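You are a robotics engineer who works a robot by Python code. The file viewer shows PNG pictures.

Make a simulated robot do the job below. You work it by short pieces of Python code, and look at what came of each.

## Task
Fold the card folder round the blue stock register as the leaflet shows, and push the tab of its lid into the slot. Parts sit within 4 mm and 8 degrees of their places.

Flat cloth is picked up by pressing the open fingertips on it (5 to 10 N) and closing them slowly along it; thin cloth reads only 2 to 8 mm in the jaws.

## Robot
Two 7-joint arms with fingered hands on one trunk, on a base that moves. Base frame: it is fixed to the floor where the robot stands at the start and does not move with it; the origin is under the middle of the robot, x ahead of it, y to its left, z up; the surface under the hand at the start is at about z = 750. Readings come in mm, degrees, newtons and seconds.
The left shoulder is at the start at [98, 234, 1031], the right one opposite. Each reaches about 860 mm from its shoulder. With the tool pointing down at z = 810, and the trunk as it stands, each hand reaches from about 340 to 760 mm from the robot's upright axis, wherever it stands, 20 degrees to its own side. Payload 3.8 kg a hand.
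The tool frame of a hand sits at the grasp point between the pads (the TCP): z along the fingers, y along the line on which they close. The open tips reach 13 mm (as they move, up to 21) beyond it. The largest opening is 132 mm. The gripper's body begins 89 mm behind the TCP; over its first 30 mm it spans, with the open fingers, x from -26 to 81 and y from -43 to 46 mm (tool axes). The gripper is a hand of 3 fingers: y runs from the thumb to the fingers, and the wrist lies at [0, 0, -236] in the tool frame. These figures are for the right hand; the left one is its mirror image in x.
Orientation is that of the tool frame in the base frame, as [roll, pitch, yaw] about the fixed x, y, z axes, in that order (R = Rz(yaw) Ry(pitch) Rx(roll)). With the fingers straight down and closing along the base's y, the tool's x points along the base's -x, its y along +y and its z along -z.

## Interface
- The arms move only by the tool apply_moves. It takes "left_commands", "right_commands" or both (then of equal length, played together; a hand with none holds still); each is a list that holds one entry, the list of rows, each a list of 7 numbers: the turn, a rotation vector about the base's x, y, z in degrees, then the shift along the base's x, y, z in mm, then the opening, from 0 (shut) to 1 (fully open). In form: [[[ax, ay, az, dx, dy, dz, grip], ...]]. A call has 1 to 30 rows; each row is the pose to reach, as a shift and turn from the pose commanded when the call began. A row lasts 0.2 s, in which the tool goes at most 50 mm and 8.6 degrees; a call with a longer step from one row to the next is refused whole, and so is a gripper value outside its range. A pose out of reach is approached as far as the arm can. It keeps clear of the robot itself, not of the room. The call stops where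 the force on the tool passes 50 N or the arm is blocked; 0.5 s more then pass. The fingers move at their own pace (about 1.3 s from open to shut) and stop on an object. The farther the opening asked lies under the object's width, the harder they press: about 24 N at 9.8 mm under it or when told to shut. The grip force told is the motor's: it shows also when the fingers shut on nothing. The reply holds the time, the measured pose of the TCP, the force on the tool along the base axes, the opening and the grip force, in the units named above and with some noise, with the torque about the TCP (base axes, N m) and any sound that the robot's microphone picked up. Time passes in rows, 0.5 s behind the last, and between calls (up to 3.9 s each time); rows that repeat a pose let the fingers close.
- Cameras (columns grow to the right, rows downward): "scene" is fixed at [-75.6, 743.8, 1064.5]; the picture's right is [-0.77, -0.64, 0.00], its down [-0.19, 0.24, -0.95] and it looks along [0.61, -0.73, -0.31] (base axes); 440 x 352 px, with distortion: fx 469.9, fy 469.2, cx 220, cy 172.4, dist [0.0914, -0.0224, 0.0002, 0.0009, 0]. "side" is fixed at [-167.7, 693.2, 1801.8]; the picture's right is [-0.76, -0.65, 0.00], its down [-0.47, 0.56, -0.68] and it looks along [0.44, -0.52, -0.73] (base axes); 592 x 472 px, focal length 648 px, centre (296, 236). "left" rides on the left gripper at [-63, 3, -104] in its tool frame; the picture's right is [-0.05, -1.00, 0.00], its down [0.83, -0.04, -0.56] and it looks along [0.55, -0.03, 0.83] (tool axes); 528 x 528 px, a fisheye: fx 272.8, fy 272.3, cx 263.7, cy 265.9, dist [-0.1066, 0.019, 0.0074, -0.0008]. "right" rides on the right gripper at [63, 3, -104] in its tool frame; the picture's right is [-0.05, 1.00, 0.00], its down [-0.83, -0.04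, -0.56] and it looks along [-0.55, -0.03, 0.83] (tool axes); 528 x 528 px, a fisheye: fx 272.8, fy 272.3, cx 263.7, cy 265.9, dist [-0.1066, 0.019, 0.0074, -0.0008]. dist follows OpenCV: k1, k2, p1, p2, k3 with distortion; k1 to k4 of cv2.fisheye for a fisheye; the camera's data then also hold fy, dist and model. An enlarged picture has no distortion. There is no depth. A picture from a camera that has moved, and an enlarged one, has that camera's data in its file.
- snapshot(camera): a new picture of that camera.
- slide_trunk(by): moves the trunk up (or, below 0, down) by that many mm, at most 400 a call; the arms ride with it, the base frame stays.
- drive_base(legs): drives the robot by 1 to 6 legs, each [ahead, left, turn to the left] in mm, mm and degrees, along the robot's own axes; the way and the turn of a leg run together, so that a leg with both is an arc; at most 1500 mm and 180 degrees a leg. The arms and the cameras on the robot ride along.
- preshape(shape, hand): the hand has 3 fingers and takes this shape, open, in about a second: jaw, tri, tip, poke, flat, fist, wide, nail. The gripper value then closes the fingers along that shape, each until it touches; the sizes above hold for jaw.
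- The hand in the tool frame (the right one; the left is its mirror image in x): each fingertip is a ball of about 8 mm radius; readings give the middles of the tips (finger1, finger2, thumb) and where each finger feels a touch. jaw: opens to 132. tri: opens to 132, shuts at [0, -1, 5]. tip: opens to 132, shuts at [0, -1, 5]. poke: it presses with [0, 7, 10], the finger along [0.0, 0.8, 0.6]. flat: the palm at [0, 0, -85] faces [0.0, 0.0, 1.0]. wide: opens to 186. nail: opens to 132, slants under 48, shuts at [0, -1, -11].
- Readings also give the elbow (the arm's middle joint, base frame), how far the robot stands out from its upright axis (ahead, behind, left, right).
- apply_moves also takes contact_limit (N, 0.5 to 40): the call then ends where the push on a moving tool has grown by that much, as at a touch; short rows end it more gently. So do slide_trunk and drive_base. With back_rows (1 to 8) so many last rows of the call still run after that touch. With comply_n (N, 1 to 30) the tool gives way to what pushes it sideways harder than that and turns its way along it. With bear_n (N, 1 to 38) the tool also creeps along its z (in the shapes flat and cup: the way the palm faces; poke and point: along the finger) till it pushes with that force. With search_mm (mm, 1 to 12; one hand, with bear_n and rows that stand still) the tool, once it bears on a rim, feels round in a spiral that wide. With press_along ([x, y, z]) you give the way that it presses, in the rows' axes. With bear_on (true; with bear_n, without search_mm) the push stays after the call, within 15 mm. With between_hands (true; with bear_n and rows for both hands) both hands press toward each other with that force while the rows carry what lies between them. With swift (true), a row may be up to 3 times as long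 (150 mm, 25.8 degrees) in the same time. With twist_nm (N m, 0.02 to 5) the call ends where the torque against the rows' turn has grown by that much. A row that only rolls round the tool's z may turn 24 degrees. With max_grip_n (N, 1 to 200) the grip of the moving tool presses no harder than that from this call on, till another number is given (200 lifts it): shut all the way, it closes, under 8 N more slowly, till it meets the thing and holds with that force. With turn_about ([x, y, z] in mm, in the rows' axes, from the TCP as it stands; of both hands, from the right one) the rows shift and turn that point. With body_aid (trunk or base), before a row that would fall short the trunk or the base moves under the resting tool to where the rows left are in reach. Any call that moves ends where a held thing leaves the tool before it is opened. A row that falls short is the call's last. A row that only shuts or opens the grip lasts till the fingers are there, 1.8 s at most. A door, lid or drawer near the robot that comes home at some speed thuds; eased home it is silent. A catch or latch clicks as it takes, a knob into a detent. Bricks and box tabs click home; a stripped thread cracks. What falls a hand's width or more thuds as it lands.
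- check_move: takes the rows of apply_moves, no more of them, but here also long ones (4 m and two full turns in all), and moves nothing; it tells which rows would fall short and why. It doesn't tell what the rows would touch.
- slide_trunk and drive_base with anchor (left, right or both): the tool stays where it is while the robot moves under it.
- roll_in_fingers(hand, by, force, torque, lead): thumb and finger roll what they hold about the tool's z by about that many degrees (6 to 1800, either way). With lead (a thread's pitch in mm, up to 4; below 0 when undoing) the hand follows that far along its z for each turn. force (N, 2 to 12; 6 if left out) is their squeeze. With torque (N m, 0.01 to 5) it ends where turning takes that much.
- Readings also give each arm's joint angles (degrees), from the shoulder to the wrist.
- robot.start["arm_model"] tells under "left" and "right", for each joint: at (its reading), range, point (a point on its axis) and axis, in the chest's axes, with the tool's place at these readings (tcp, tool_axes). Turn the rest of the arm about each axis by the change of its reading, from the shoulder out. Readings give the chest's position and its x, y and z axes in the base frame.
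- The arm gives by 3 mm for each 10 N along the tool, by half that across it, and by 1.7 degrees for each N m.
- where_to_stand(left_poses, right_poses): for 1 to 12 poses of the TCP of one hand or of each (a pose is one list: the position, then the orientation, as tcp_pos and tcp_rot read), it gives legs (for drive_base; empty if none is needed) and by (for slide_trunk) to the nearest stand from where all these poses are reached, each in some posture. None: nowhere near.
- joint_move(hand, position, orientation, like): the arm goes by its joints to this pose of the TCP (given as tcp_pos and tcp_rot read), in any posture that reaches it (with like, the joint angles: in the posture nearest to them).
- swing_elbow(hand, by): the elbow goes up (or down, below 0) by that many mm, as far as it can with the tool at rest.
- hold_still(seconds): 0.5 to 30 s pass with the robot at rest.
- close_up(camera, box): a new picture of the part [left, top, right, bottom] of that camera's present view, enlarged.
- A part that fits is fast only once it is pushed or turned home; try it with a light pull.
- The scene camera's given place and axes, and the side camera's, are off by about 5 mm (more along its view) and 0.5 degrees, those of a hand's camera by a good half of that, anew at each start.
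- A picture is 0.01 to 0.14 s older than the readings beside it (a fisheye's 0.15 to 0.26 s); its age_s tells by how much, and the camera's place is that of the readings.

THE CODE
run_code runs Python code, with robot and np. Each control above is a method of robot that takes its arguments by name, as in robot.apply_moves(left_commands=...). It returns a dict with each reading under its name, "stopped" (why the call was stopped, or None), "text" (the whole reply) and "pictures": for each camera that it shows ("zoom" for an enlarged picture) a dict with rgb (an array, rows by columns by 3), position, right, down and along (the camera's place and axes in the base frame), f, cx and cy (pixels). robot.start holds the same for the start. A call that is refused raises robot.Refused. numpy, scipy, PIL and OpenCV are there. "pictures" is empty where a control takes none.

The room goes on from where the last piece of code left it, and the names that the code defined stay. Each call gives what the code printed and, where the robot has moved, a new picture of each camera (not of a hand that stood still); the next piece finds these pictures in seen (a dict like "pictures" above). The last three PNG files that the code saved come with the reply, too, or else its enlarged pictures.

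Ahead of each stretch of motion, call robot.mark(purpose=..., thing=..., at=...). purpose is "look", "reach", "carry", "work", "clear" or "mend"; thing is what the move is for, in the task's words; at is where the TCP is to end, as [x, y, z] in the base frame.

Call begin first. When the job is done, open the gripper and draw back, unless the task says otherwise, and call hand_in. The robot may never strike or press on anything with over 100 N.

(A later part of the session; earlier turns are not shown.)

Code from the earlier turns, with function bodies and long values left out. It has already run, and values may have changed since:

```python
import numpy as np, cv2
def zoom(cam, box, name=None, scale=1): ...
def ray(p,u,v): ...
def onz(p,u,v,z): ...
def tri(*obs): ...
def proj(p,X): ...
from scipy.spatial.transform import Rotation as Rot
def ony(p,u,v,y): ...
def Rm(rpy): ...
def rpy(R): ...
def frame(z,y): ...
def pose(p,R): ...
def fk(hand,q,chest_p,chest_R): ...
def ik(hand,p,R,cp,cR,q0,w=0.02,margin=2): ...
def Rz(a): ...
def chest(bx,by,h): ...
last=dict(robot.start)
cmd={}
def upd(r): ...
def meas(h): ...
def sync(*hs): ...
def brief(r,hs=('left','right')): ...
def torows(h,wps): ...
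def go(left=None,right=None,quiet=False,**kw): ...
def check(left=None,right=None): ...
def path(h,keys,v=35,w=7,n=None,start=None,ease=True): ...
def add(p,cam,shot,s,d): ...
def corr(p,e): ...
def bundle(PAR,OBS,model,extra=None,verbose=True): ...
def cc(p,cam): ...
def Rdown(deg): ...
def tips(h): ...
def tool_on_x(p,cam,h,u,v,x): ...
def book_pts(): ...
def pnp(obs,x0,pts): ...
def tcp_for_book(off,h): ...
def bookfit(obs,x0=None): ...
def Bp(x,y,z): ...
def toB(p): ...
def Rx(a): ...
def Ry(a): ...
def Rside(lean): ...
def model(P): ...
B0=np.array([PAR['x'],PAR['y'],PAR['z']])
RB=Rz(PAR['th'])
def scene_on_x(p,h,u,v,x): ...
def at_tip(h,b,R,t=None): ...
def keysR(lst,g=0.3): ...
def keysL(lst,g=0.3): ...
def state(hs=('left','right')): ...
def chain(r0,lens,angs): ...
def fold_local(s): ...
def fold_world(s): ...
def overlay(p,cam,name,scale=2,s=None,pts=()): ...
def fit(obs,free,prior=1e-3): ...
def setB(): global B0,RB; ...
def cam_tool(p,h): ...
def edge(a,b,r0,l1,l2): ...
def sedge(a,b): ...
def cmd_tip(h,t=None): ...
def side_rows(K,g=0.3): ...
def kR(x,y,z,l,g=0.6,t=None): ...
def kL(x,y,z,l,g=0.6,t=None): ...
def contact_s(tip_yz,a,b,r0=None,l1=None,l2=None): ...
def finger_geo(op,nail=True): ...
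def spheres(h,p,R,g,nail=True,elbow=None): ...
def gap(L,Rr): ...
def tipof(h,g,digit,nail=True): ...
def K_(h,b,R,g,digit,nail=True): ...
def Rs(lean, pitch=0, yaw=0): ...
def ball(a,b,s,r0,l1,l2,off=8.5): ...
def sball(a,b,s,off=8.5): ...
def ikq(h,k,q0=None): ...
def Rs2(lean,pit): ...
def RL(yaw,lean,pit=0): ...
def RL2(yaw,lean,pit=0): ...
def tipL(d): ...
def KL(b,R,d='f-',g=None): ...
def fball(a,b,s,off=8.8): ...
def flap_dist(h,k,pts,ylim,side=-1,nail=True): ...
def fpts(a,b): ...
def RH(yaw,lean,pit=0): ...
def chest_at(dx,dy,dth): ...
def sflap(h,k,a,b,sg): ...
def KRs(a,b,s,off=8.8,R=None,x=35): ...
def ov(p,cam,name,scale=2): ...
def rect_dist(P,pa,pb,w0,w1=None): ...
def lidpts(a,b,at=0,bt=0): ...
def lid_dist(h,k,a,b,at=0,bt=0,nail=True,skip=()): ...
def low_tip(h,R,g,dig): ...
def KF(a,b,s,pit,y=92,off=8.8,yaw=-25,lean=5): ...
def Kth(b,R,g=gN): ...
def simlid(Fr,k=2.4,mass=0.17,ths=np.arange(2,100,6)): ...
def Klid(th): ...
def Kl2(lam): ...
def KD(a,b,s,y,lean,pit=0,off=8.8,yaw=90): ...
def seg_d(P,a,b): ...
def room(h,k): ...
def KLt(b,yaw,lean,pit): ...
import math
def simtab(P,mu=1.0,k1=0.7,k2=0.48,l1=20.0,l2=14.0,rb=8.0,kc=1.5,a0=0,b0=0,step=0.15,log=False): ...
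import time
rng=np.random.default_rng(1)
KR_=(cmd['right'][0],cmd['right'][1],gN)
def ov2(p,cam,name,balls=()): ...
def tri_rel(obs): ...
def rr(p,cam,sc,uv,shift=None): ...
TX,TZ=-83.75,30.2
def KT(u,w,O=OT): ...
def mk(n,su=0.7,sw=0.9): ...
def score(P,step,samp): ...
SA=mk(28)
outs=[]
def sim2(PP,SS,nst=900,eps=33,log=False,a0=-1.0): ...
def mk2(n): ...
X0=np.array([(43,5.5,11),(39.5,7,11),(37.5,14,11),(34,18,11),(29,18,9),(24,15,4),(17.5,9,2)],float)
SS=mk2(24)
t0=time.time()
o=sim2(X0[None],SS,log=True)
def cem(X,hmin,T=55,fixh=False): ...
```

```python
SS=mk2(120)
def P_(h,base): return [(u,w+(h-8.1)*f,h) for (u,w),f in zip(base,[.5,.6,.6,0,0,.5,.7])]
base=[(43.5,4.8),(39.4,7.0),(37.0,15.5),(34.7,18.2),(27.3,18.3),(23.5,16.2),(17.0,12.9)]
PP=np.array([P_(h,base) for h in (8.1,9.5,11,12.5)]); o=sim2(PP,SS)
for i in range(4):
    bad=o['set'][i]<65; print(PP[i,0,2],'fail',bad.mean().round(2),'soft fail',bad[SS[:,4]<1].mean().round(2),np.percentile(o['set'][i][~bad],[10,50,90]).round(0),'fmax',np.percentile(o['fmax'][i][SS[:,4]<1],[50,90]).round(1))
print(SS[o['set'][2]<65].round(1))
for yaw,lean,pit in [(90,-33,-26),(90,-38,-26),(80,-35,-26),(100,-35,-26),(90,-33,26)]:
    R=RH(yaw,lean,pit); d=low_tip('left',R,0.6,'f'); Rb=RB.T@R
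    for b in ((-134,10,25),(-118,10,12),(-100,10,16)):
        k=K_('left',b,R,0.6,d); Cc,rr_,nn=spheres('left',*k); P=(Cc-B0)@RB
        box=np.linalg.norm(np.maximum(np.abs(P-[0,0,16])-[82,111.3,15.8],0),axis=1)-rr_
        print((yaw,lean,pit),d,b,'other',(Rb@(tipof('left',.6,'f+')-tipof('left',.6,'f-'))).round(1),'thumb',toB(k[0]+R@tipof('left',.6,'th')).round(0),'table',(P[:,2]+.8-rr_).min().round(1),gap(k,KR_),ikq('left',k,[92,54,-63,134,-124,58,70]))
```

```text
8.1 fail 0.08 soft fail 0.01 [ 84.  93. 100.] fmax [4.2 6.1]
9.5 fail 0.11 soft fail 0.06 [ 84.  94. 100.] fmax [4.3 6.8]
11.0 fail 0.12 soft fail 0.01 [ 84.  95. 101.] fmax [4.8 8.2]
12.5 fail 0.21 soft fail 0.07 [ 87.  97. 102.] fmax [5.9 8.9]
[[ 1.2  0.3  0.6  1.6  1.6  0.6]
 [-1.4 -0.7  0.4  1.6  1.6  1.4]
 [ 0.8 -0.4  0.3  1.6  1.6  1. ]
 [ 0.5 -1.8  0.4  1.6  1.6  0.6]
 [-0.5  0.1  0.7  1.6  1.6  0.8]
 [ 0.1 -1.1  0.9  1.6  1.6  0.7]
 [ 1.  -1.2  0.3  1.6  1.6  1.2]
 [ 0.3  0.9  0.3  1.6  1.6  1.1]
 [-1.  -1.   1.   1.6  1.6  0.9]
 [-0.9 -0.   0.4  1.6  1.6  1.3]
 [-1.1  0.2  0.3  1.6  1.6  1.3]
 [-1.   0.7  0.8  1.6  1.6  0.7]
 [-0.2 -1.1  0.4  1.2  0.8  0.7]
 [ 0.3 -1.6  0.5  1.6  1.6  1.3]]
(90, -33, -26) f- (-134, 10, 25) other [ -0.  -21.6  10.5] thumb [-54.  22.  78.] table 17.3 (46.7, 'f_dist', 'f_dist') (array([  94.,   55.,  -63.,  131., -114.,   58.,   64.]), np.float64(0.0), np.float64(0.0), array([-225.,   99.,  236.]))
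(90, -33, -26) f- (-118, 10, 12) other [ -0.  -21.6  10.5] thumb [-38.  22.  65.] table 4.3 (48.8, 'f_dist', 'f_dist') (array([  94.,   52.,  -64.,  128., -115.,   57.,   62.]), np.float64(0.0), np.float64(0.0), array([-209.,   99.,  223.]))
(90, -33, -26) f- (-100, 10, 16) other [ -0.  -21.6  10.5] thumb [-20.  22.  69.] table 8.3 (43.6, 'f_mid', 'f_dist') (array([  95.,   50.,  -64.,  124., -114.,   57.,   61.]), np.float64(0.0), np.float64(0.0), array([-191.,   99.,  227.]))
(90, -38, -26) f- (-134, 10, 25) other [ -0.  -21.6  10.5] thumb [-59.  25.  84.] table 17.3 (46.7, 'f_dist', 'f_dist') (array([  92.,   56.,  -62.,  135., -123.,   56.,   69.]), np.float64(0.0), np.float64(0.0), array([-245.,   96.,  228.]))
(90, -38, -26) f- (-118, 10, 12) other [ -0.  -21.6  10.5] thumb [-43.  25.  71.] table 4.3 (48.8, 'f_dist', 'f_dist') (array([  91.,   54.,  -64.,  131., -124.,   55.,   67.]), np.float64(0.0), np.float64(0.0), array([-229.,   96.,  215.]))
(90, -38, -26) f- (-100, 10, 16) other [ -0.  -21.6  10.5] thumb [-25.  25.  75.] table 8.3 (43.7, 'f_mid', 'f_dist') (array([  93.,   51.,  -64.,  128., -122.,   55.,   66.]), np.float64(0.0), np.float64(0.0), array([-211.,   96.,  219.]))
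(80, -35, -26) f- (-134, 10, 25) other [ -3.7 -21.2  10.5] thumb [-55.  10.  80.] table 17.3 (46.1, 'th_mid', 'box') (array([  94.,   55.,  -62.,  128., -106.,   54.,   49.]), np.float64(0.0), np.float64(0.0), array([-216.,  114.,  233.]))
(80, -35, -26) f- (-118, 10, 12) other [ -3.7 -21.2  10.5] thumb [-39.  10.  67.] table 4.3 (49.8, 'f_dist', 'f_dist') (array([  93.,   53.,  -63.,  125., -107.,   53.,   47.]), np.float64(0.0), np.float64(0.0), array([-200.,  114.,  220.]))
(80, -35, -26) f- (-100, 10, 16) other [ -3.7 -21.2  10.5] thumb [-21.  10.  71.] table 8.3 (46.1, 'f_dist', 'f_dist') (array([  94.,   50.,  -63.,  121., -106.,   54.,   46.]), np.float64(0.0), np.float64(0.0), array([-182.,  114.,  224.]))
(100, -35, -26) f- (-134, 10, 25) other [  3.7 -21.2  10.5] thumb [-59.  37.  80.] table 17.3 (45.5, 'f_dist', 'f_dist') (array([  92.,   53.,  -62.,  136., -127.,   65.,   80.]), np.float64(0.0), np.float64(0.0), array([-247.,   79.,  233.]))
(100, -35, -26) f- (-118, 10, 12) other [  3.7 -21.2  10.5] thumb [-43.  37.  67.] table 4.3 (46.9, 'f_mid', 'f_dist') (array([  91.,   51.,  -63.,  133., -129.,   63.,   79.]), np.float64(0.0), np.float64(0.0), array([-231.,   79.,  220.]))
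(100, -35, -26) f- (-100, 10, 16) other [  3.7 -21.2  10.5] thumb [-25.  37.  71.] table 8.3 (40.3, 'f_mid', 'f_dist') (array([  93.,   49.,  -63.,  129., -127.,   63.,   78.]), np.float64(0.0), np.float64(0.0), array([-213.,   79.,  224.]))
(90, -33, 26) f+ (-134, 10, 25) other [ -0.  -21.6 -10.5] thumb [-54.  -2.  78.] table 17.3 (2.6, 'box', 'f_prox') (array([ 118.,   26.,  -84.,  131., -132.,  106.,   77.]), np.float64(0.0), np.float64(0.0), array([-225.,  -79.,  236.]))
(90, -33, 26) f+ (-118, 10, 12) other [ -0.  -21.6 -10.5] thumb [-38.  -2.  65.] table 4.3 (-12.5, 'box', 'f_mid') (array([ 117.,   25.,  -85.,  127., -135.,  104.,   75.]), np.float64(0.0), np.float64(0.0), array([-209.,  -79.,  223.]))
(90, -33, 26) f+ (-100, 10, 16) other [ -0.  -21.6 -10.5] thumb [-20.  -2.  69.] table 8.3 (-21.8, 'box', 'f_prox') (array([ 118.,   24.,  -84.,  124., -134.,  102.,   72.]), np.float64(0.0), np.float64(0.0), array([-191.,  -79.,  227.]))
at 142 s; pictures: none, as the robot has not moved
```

```python
OV=(90,-35,-21); RV=RH(*OV); H=(RB.T@RV@np.array([24,0,0]))[2]; print(H)
FT=np.array([-12,47.8,5.4])     # lower finger, tool frame
def KV(u,w,y=11.4,R=None): 
    R=RV if R is None else R; return (Bp(TX-u,y,TZ-w)-R@FT,R,0.6)
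pl,Rl=cmd['left']; rv=Rot.from_matrix(Rl.T@RV).as_rotvec(); print(np.degrees(rv))
def Rmid(f): return Rl@Rot.from_rotvec(rv*f).as_matrix()
kend=KV(50,4.8); print(toB(pl),toB(kend[0]))
ks=[(pl+RB@[-20,3,7],Rmid(0.0),0.6),(Bp(-112,34,58),Rmid(0.15),0.6),(Bp(-120,38,76),Rmid(0.4),0.6),(Bp(-118,34,78),Rmid(0.65),0.6),(kend[0]+RB@[-9,4,9],Rmid(0.92),0.6),kend]
W=path('left',ks,v=14,w=7.0); print(len(W))
for k in W: print(toB(k[0]).round(0),lid_dist('left',k,90,90.8),room('left',k)['table'],room('left',k)['box'],gap(k,KR_))
c=check(left=W)
```

```text
8.600830789087205
[  -3.2    4.8 -165.4]
[-79.9  23.2  40.5] [-97.7  11.6  59.4]
31
[-81.  23.  41.] (1.0, 'th_dist') 7.3 13.3 (46.6, 'cam', 'f_prox')
[-86.  24.  42.] (2.3, 'th_dist') 8.7 14.6 (48.8, 'cam', 'f_prox')
[-93.  25.  45.] (4.2, 'th_dist') 10.9 16.9 (52.5, 'cam', 'f_prox')
[-100.   26.   47.] (7.4, 'th_dist') 13.7 19.6 (57.0, 'cam', 'f_prox')
[-104.   28.   50.] (8.5, 'th_dist') 18.9 19.6 (62.0, 'th_dist', 'f_dist')
[-108.   31.   53.] (10.4, 'th_dist') 25.0 18.7 (58.3, 'th_mid', 'f_mid')
[-110.   33.   56.] (12.6, 'th_dist') 31.1 17.5 (53.6, 'th_mid', 'f_mid')
[-112.   34.   59.] (15.4, 'th_dist') 37.5 16.8 (48.6, 'th_mid', 'f_mid')
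[-114.   35.   62.] (17.6, 'f_dist') 44.7 17.9 (44.0, 'th_mid', 'f_mid')
[-116.   36.   66.] (19.7, 'f_dist') 48.2 20.7 (40.0, 'th_dist', 'f_mid')
[-118.   37.   69.] (22.9, 'f_dist') 48.1 24.4 (36.8, 'th_dist', 'f_mid')
[-119.   38.   73.] (26.5, 'f_dist') 47.6 28.4 (34.8, 'th_dist', 'f_mid')
[-120.   38.   75.] (30.0, 'f_dist') 46.5 32.2 (33.8, 'th_mid', 'f_mid')
[-120.   38.   76.] (31.4, 'f_dist') 44.5 32.2 (32.3, 'th_mid', 'f_prox')
[-120.   38.   77.] (30.7, 'f_dist') 42.1 31.9 (31.4, 'th_mid', 'f_prox')
[-120.   37.   77.] (30.8, 'f_dist') 40.0 32.4 (31.8, 'th_mid', 'f_prox')
[-119.   37.   77.] (31.7, 'f_dist') 38.2 33.7 (33.4, 'th_mid', 'f_prox')
[-119.   36.   78.] (33.3, 'f_dist') 36.7 35.6 (35.6, 'th_mid', 'f_prox')
[-119.   35.   78.] (35.4, 'f_dist') 35.6 38.0 (38.3, 'th_mid', 'f_prox')
[-118.   34.   78.] (37.9, 'f_dist') 34.7 40.7 (41.6, 'th_mid', 'f_prox')
[-117.   32.   78.] (35.3, 'f_dist') 34.0 43.2 (42.8, 'th_mid', 'box')
[-116.   30.   77.] (30.7, 'f_dist') 33.1 45.2 (41.0, 'th_mid', 'box')
[-114.   27.   75.] (26.0, 'f_dist') 32.4 46.8 (39.7, 'th_mid', 'box')
[-112.   24.   74.] (22.2, 'f_dist') 30.9 47.9 (39.3, 'th_mid', 'box')
[-110.   20.   72.] (20.0, 'f_dist') 28.4 48.7 (39.9, 'th_mid', 'box')
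[-108.   17.   69.] (15.7, 'f_dist') 26.1 49.1 (41.6, 'th_mid', 'box')
[-105.   14.   67.] (12.3, 'f_dist') 24.1 48.9 (44.1, 'th_mid', 'box')
[-102.   13.   64.] (9.6, 'f_dist') 21.6 47.0 (47.1, 'th_mid', 'box')
[-100.   12.   62.] (7.9, 'f_dist') 19.6 43.8 (49.7, 'th_mid', 'box')
[-98.  12.  60.] (7.0, 'f_dist') 18.3 41.7 (48.4, 'f_dist', 'f_dist')
[-98.  12.  59.] (6.7, 'f_dist') 18.0 41.0 (47.8, 'f_dist', 'f_dist')
Traceback (most recent call last):
  File "code136", line 12, in <module>
    c=check(left=W)
  File "code14", line 43, in check
    r=robot.check_move(**a); print(r['text']); return r
Refused: the rows must be a list of 1 to 30 entries
at 142 s; pictures: none, as the robot has not moved
```

```python
ks[0]=(pl+RB@[-20,3,5],Rmid(0.03),0.6)
W=path('left',ks,v=20,w=8.2); print(len(W))
rots=[np.degrees(Rot.from_matrix(b[1]@a[1].T).magnitude()) for a,b in zip(W,W[1:])]; print(max(rots),min(lid_dist('left',k,90,90.8)[0] for k in W))
c=check(left=W)
if 'every row' in c['text'] and max(rots)<8.55:
    robot.mark(purpose='mend',thing='tab of the lid',at=W[-1][0].tolist())
    r=go(left=W+[W[-1]]); state()
    bl=Bp(TX-50,11.4,TZ-4.8); bu=bl+RV@[24,0,0]
    zt=zoom('right',[250,280,370,400]); ov2(zt,'right','a.png',[bl,bu]); zc=zoom('scene',[305,113,378,171]); ov2(zc,'scene','b.png',[bl,bu])
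    zl=zoom('left',[130,150,310,330]); ov2(zl,'left','c.png',[bl,bu])
```

```text
25
8.147403292177485 1.5
every row is in reach
left fingertips at the last pose, as now bent (base frame): [[355.0, -232.0, 776.0], [343.0, -252.0, 785.0], [426.0, -264.0, 833.0]]
t 147.6 stopped: None
  left [387.0, -249.7, 810.8] [-145.1, -21.0, -120.2] F [-0.5, 0.1, -0.2] open 80.4 gf 0.1 tips [[-12.4, 47.4, 6.3], [12.8, 48.0, 6.2], [-0.1, -47.9, 4.1]] q [72.9, 34.0, -37.1, 132.9, -125.9, 88.7, 51.2]
  | right_touch: [-, -, [0.1, -54.1, -7.9]]
  | left joints allow a turn about the tool's z of: [310.0, -140.0]
left tips(B) [array([-132.4,   12.6,   25.2]), array([-132.8,  -11. ,   34. ]), array([-55.5,  21.6,  82.2])] F [-0.5, 0.1, -0.2] T [0.0, -0.01, 0.0]
right tips(B) [array([-108.8,  -86.5,   61.6]), array([-108.7,  -62.2,   62.3]), array([-51.3, -74.6,  41.5])] F [1.0, 0.6, 9.4] T [-0.25, -0.4, 0.01]
at 148 s; pictures: scene, left, side, a.png, b.png, c.png
```

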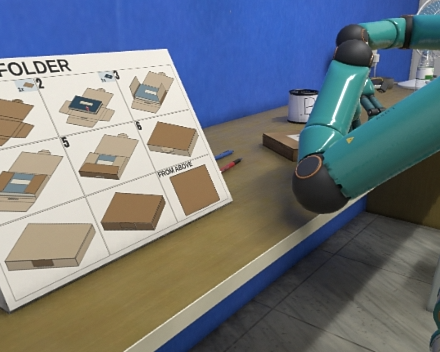

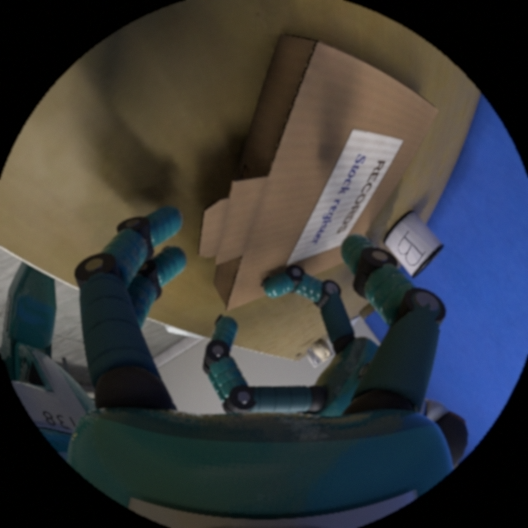

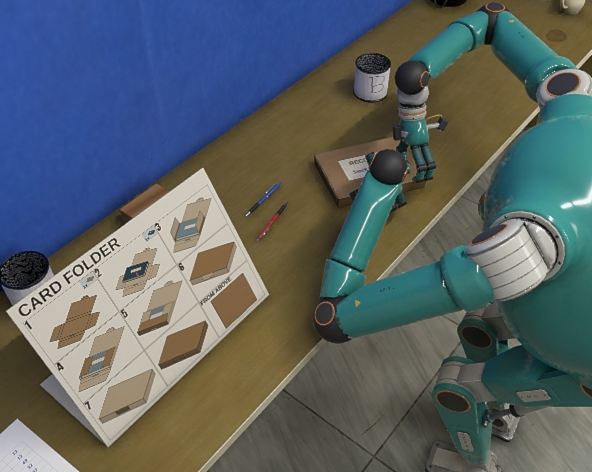

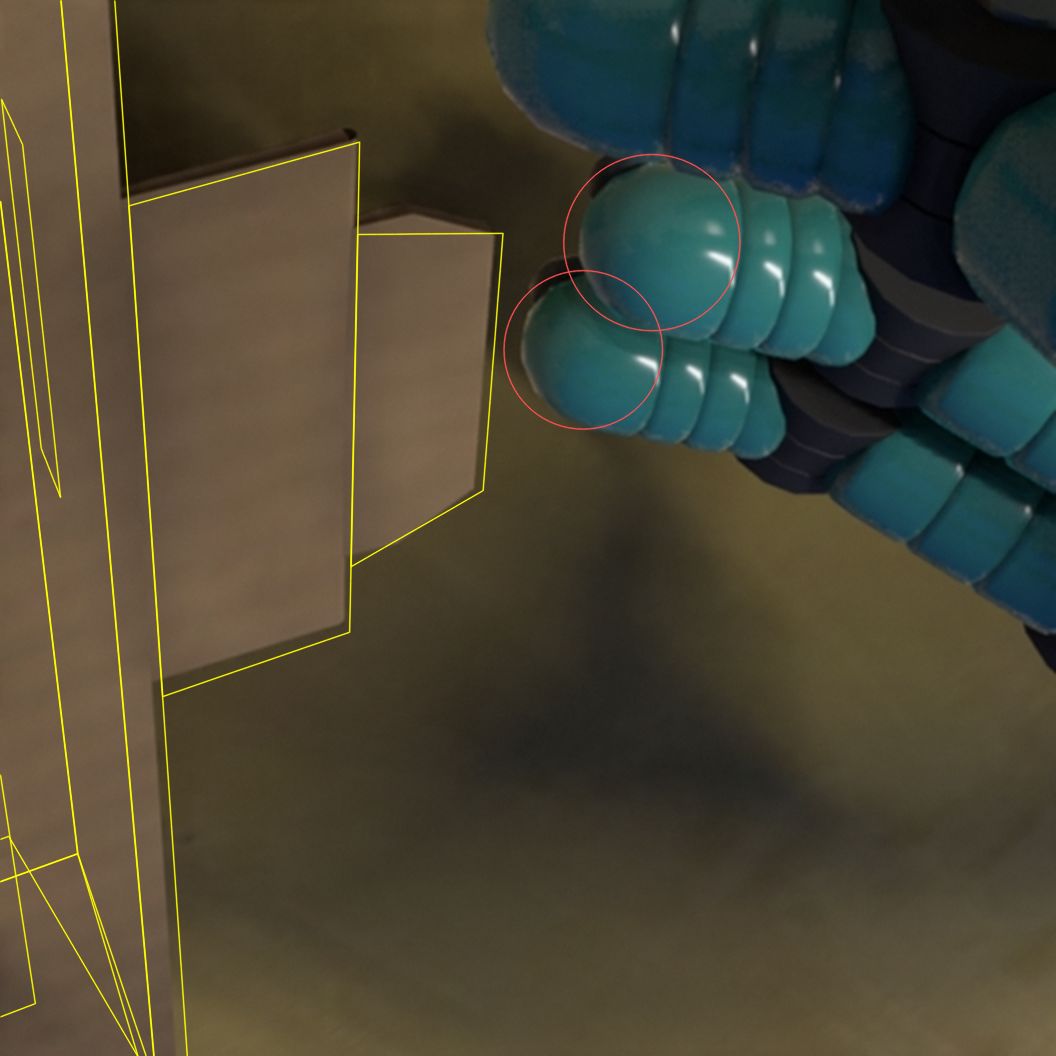

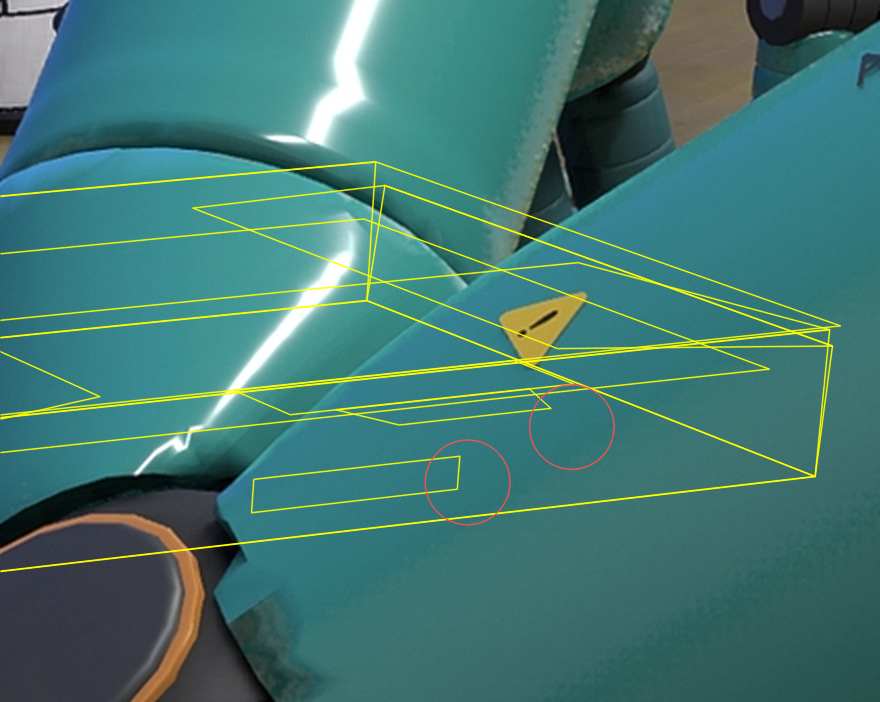

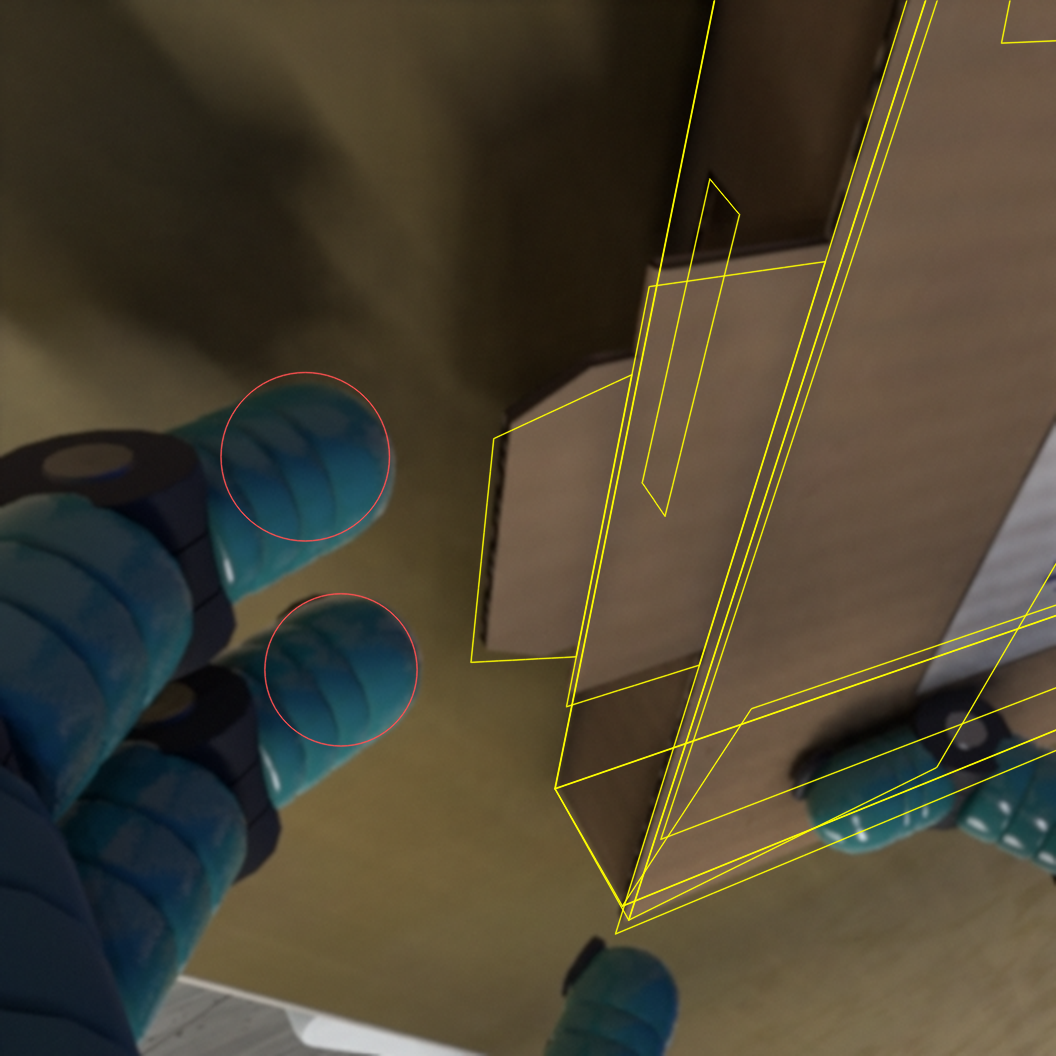

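```python
print('elbow',last['left_elbow'])
O={'bl':((311,465),(601,356)),'bu':((345,674),(669,251)),'G1_l':((510,421),(475,487)),'G1_r':((487,650),(495,233)),'T0_l':((829,243),(153,681)),'T1_l':((650,268),(344,623))}
X={}
for n,(a,b) in O.items():
    X[n],e=tri_rel([rr(zl,'left',2,a),rr(zt,'right',2,b)]); print(n,toB(X[n]).round(1),e)
print('cmd',toB(bl),toB(bu))
```

```text
elbow [231.6, 111.7, 820.8]
bl [-134.3   11.4   27. ] [0.6, 0.6]
bu [-134.2  -10.6   35.3] [0.5, 0.5]
G1_l [-117.5   17.7   32.6] [0.9, 0.9]
G1_r [-117.3  -16.6   33. ] [0.9, 0.9]
T0_l [-84.1  32.7  31.5] [0.6, 0.6]
T1_l [-104.4   32.9   32. ] [0.4, 0.4]
cmd [-133.7   11.4   25.4] [-133.8  -11.    34. ]
at 148 s; pictures: none, as the robot has not moved
```

```python
robot.mark(purpose='reach',thing='tab of the lid',at=last['left_tcp_pos'])
r=upd(robot.swing_elbow(hand='left',by=160)); brief(r,['left']); print(last['left_elbow']); state(['left'])
zt=zoom('right',[250,280,370,400]); ov2(zt,'right','a.png',[bl,bu]); zc=zoom('scene',[305,113,378,171]); ov2(zc,'scene','b.png',[bl,bu])
zl=zoom('left',[130,150,310,330]); ov2(zl,'left','c.png',[bl,bu])
```

```text
t 149.1 stopped: None
  left [386.9, -249.3, 810.7] [-145.0, -20.9, -120.4] F [0.2, -1.1, -0.3] open 80.4 gf 0.0 tips [[-12.4, 47.4, 6.3], [12.8, 48.0, 6.2], [-0.1, -47.9, 4.1]] q [98.9, 53.9, -67.4, 133.9, -121.0, 60.1, 70.2]
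  | right_touch: [-, -, [0.2, -54.5, -7.6]]
[265.8, 174.7, 976.1]
left tips(B) [array([-132.6,   13.1,   25.1]), array([-133.1,  -10.6,   33.8]), array([-55.8,  21.7,  82.2])] F [0.2, -1.1, -0.3] T [-0.02, -0.01, 0.0]
at 149 s; pictures: scene, side, a.png, b.png, c.png
```

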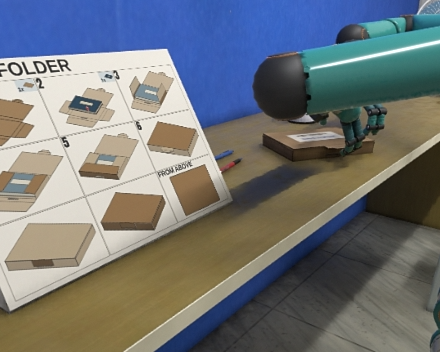

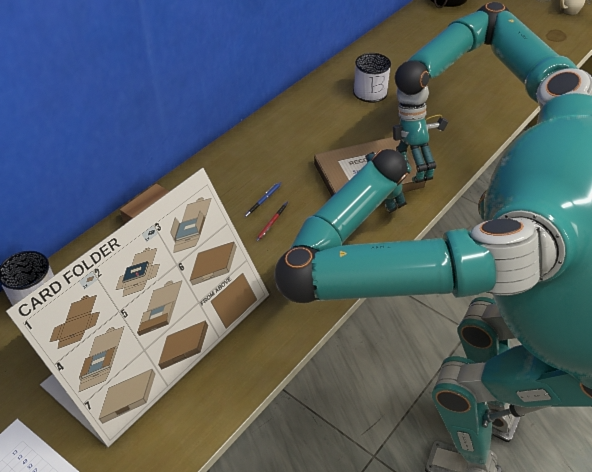

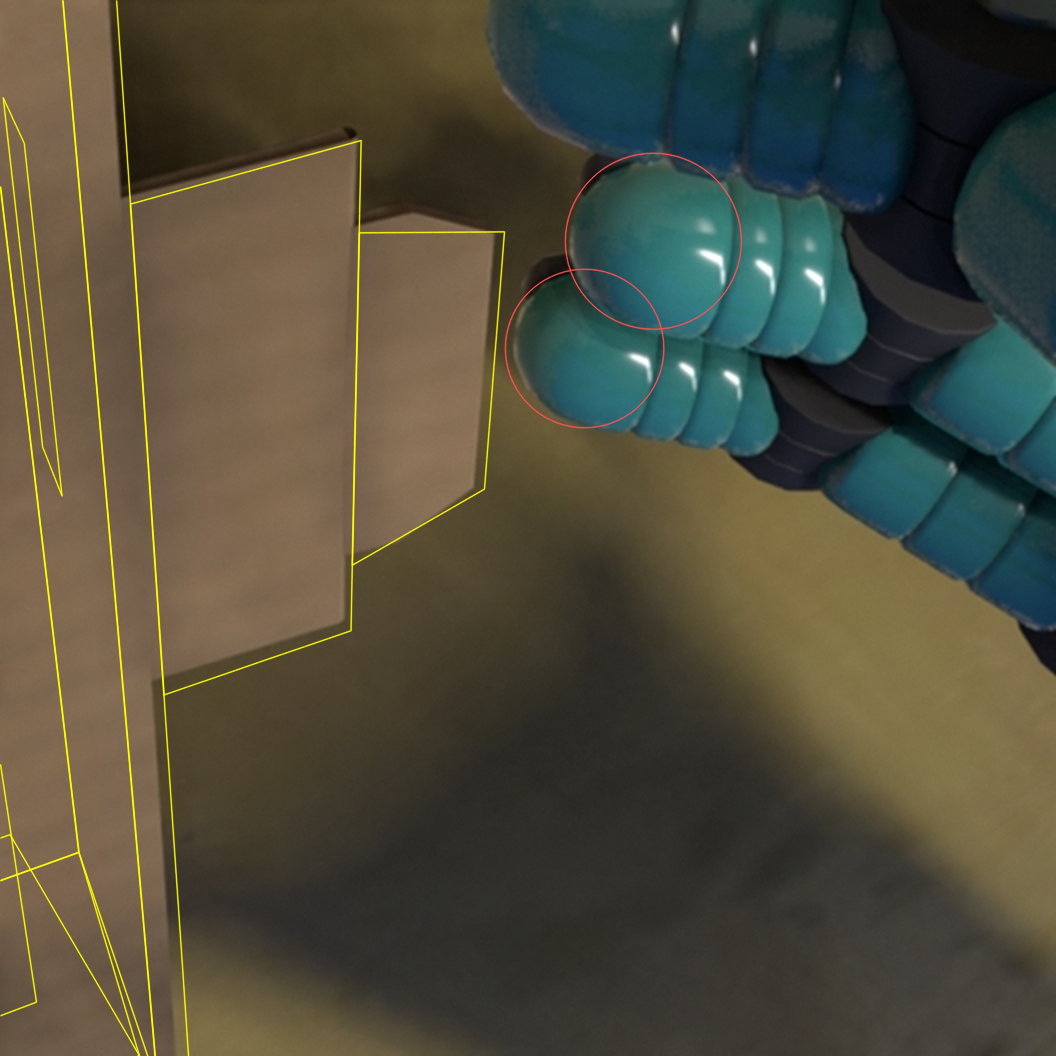

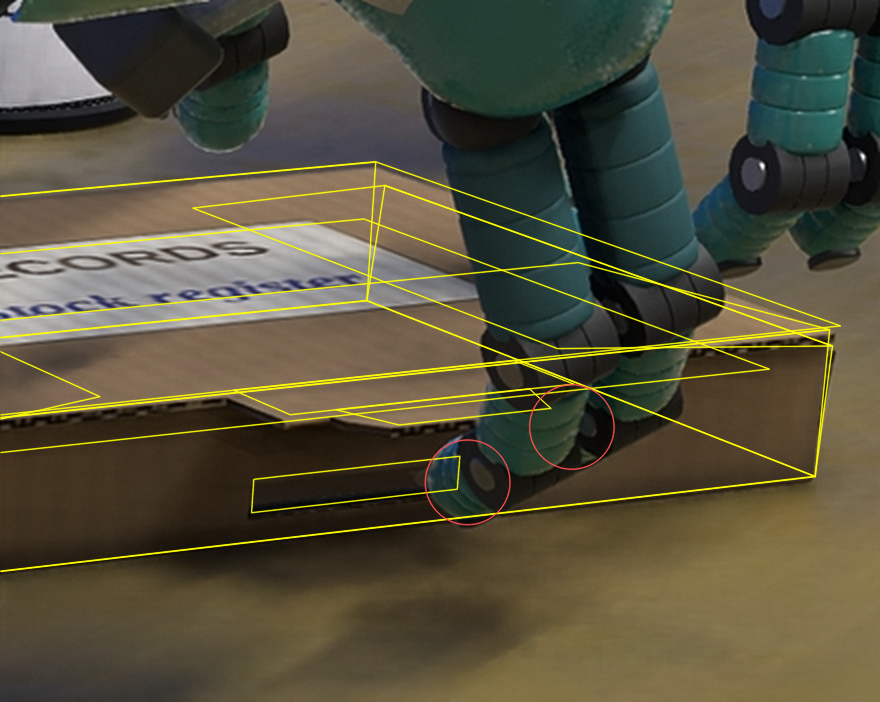

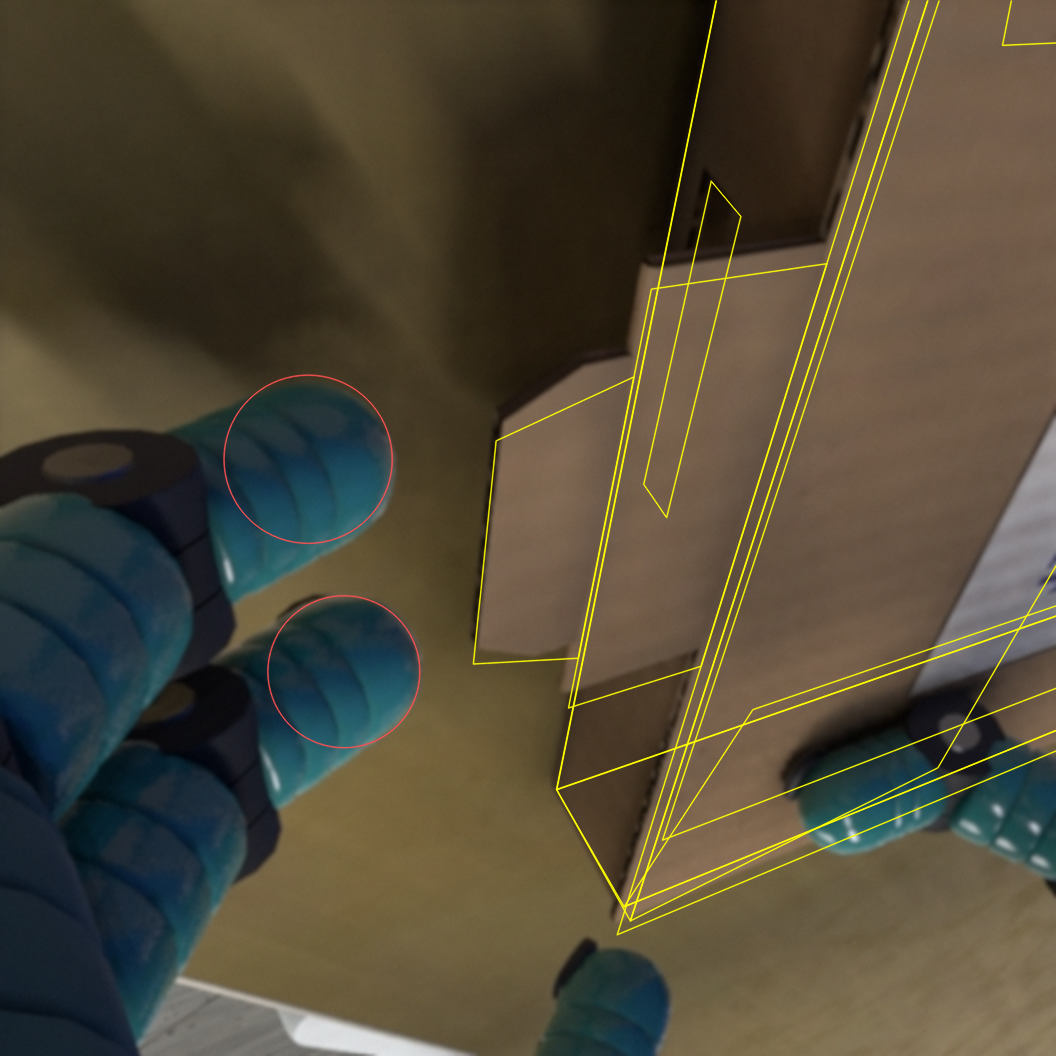

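```python
def KA(u,w): return KV(u+0.3,w+0.8)
P=[(47,4.2),(43.5,4.6),(41,5.6),(39.3,7.2),(38.5,9.5),(37.8,12.3),(37,15.2),(35.3,17.4),(33,18.1),(30,18.2),(27.3,18.1)]
W=[KA(*p) for p in P]
robot.mark(purpose='work',thing='tongue of the tab',at=KA(17,13.2)[0].tolist())
r=go(left=W+[W[-1]]*2); state(); print(np.array(last['left_contact_force'])@RB,np.array(last['right_contact_force'])@RB)
zt=zoom('right',[250,280,370,400],'a.png',2); zc=zoom('scene',[305,123,378,171],'b.png',2.5); zl=zoom('left',[110,150,290,330],'c.png',2)
```

```text
t 152.1 stopped: None
  left [402.7, -260.1, 796.4] [-145.5, -20.8, -120.5] F [-5.8, 3.1, -0.9] open 82.2 gf 0.0 tips [[-12.4, 47.4, 6.3], [12.0, 49.6, 5.0], [-0.2, -48.2, 4.0]] q [98.1, 50.7, -68.4, 129.0, -121.5, 59.2, 67.5]
  | left_touch: [-, [12.3, 45.2, 5.9], -]
  | right_touch: [-, -, [0.3, -54.9, -8.0]]
  | left joints allow a turn about the tool's z of: [310.0, -160.0]
left tips(B) [array([-113.8,   12. ,   11. ]), array([-116.4,  -10.9,   19.5]), array([-36.3,  20.3,  67.8])] F [-5.8, 3.1, -0.9] T [0.11, 0.06, -0.16]
right tips(B) [array([-107.2,  -87.8,   62.5]), array([-107. ,  -63.5,   63.2]), array([-47.6, -75.9,  41.9])] F [3.5, -2.0, 7.1] T [-0.22, -0.37, 0.01]
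[-6.6 -0.3 -0.9] [4.  0.  7.1]
at 153 s; pictures: scene, left, side, a.png, b.png, c.png
```

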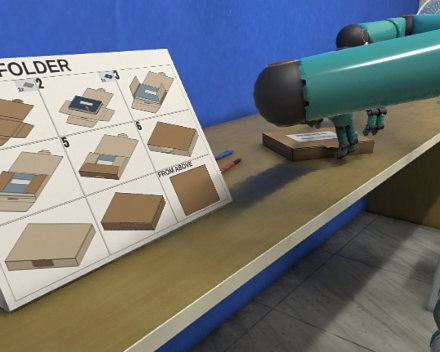

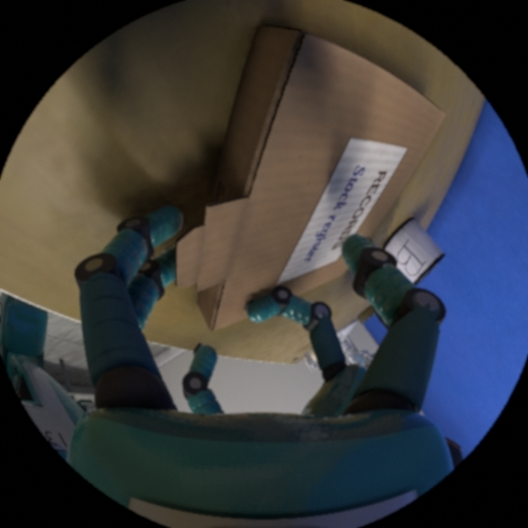

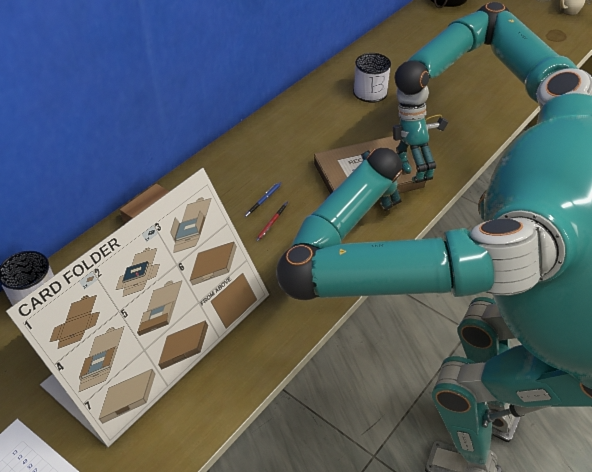

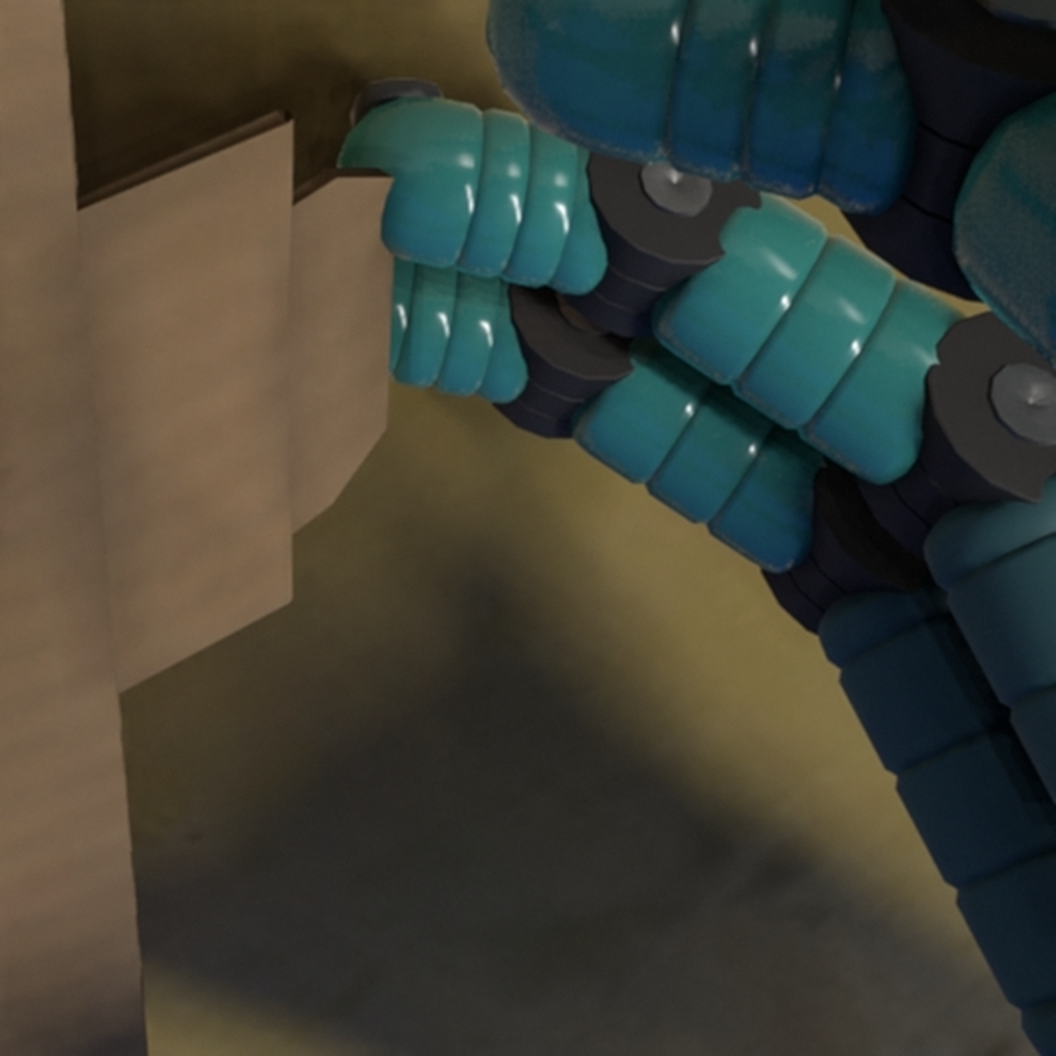

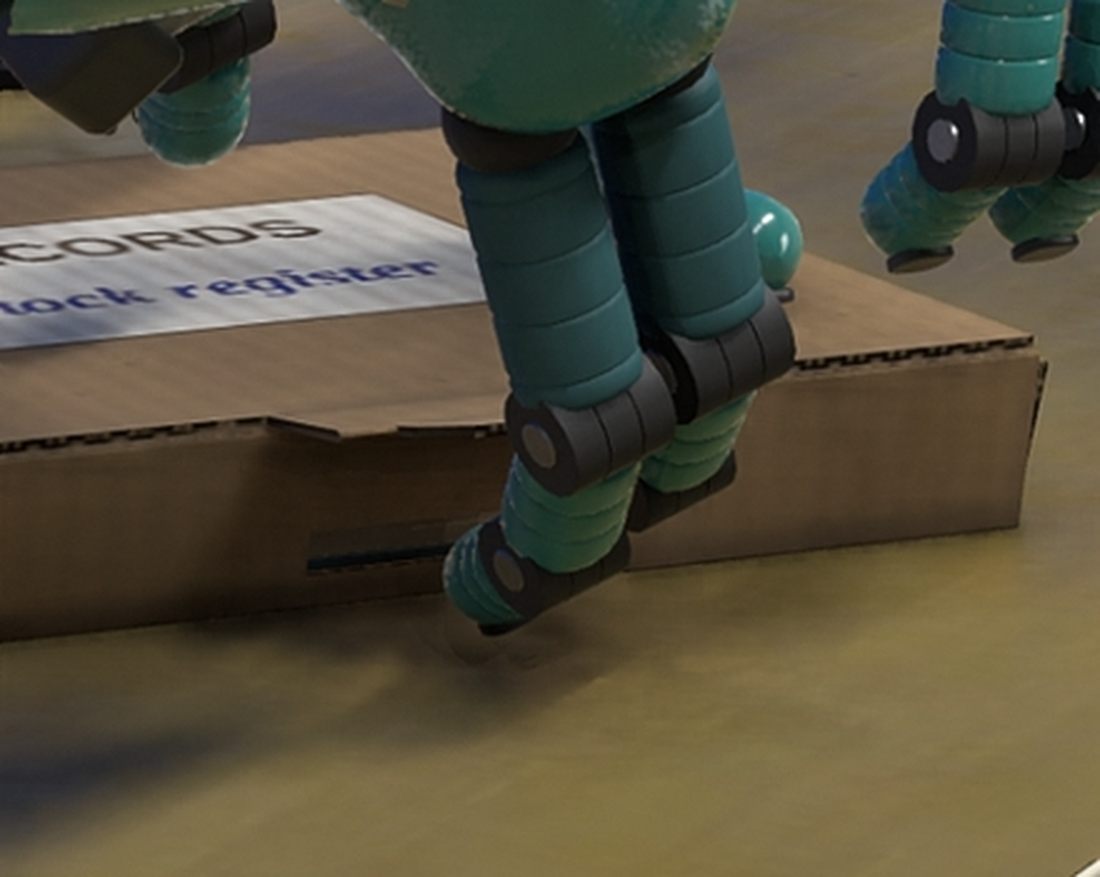

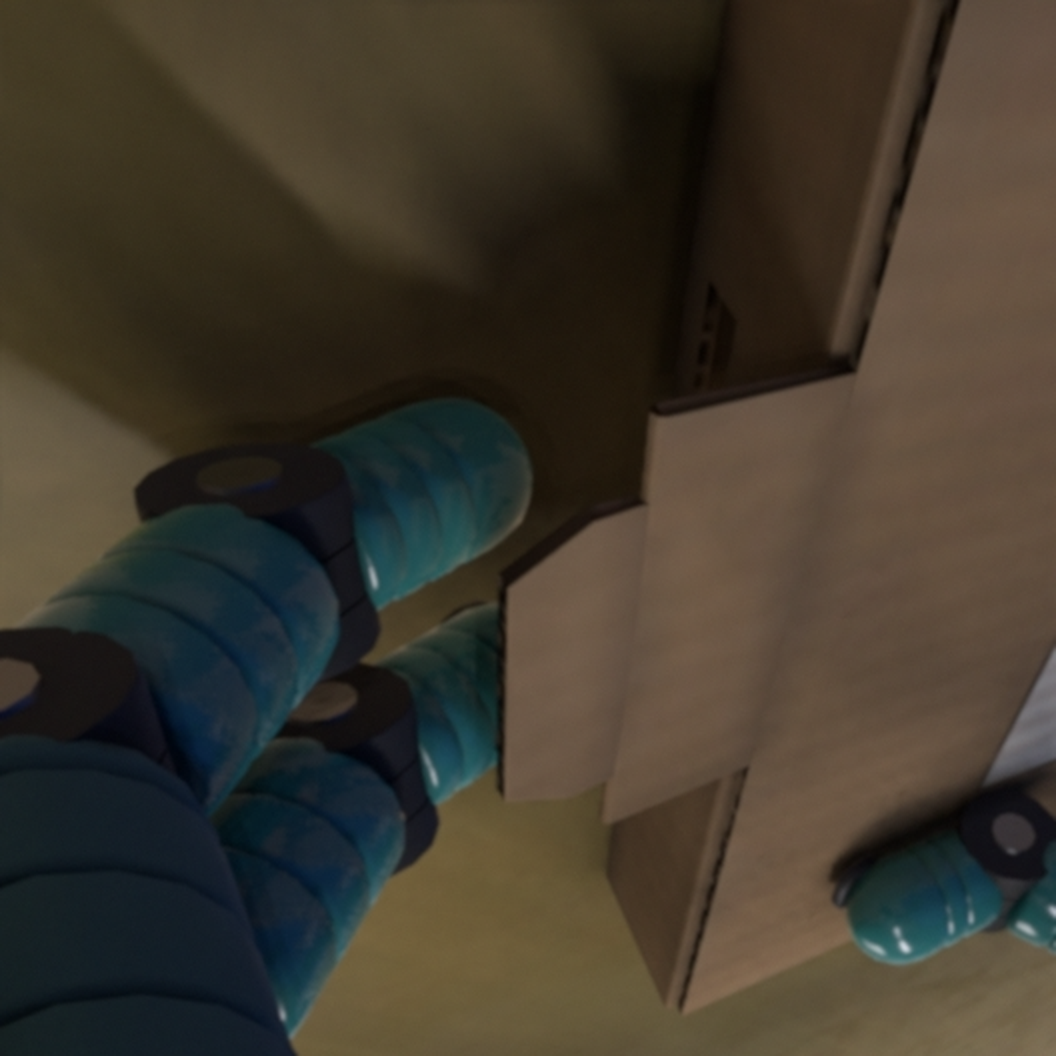

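```python
pts={'T0_l':[(zc,'scene',2.5,(270,419)),(zl,'left',2,(857,372)),(zt,'right',2,(119,692))],
 'T1_l':[(zc,'scene',2.5,(338,431)),(zl,'left',2,(653,416)),(zt,'right',2,(292,601))],
 'G1_l':[(zc,'scene',2.5,(482,426)),(zl,'left',2,(507,588)),(zt,'right',2,(387,427))],
 'G1_r':[(zl,'left',2,(505,799)),(zt,'right',2,(392,178))],
 'T1_r':[(zl,'left',2,(606,823)),(zt,'right',2,(293,122))],
 'T0_r':[(zl,'left',2,(750,768)),(zt,'right',2,(78,209))]}
for n,o in pts.items():
    x,e=tri_rel([rr(*v) for v in o]); print(n,toB(x).round(1),e)
p,R=meas('left'); print('touch',toB(p+R@np.array([12.3,45.2,5.9])))
F=np.array(last['left_contact_force']); T=np.array(last['left_ft_torque'])*1000; 
r0=np.cross(F,T)/(F@F); print('force line',toB(p+r0),(F/np.linalg.norm(F))@RB)
z1=zoom('left',[160,230,240,310],'a.png',2); z2=zoom('scene',[315,138,365,168],'b.png',2.5); z3=zoom('side',[370,170,420,215],'c.png',2)
```

```text
T0_l [-79.9  32.1  31.4] [0.5, 0.7, 0.5]
T1_l [-98.6  30.3  31.3] [2.5, 0.8, 1.9]
G1_l [-109.6   11.2   31.1] [4.4, 2.4, 3.0]
G1_r [-110.5  -23.8   29.8] [1.6, 1.6]
T1_r [-99.3 -34.6  31.6] [0.4, 0.4]
T0_r [-80.2 -32.3  32.5] [0.1, 0.1]
touch [-112.2  -10.6   21.3]
force line [-75.1 -13.5  29.8] [-1.  -0.  -0.1]
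at 153 s; pictures: a.png, b.png, c.png
```

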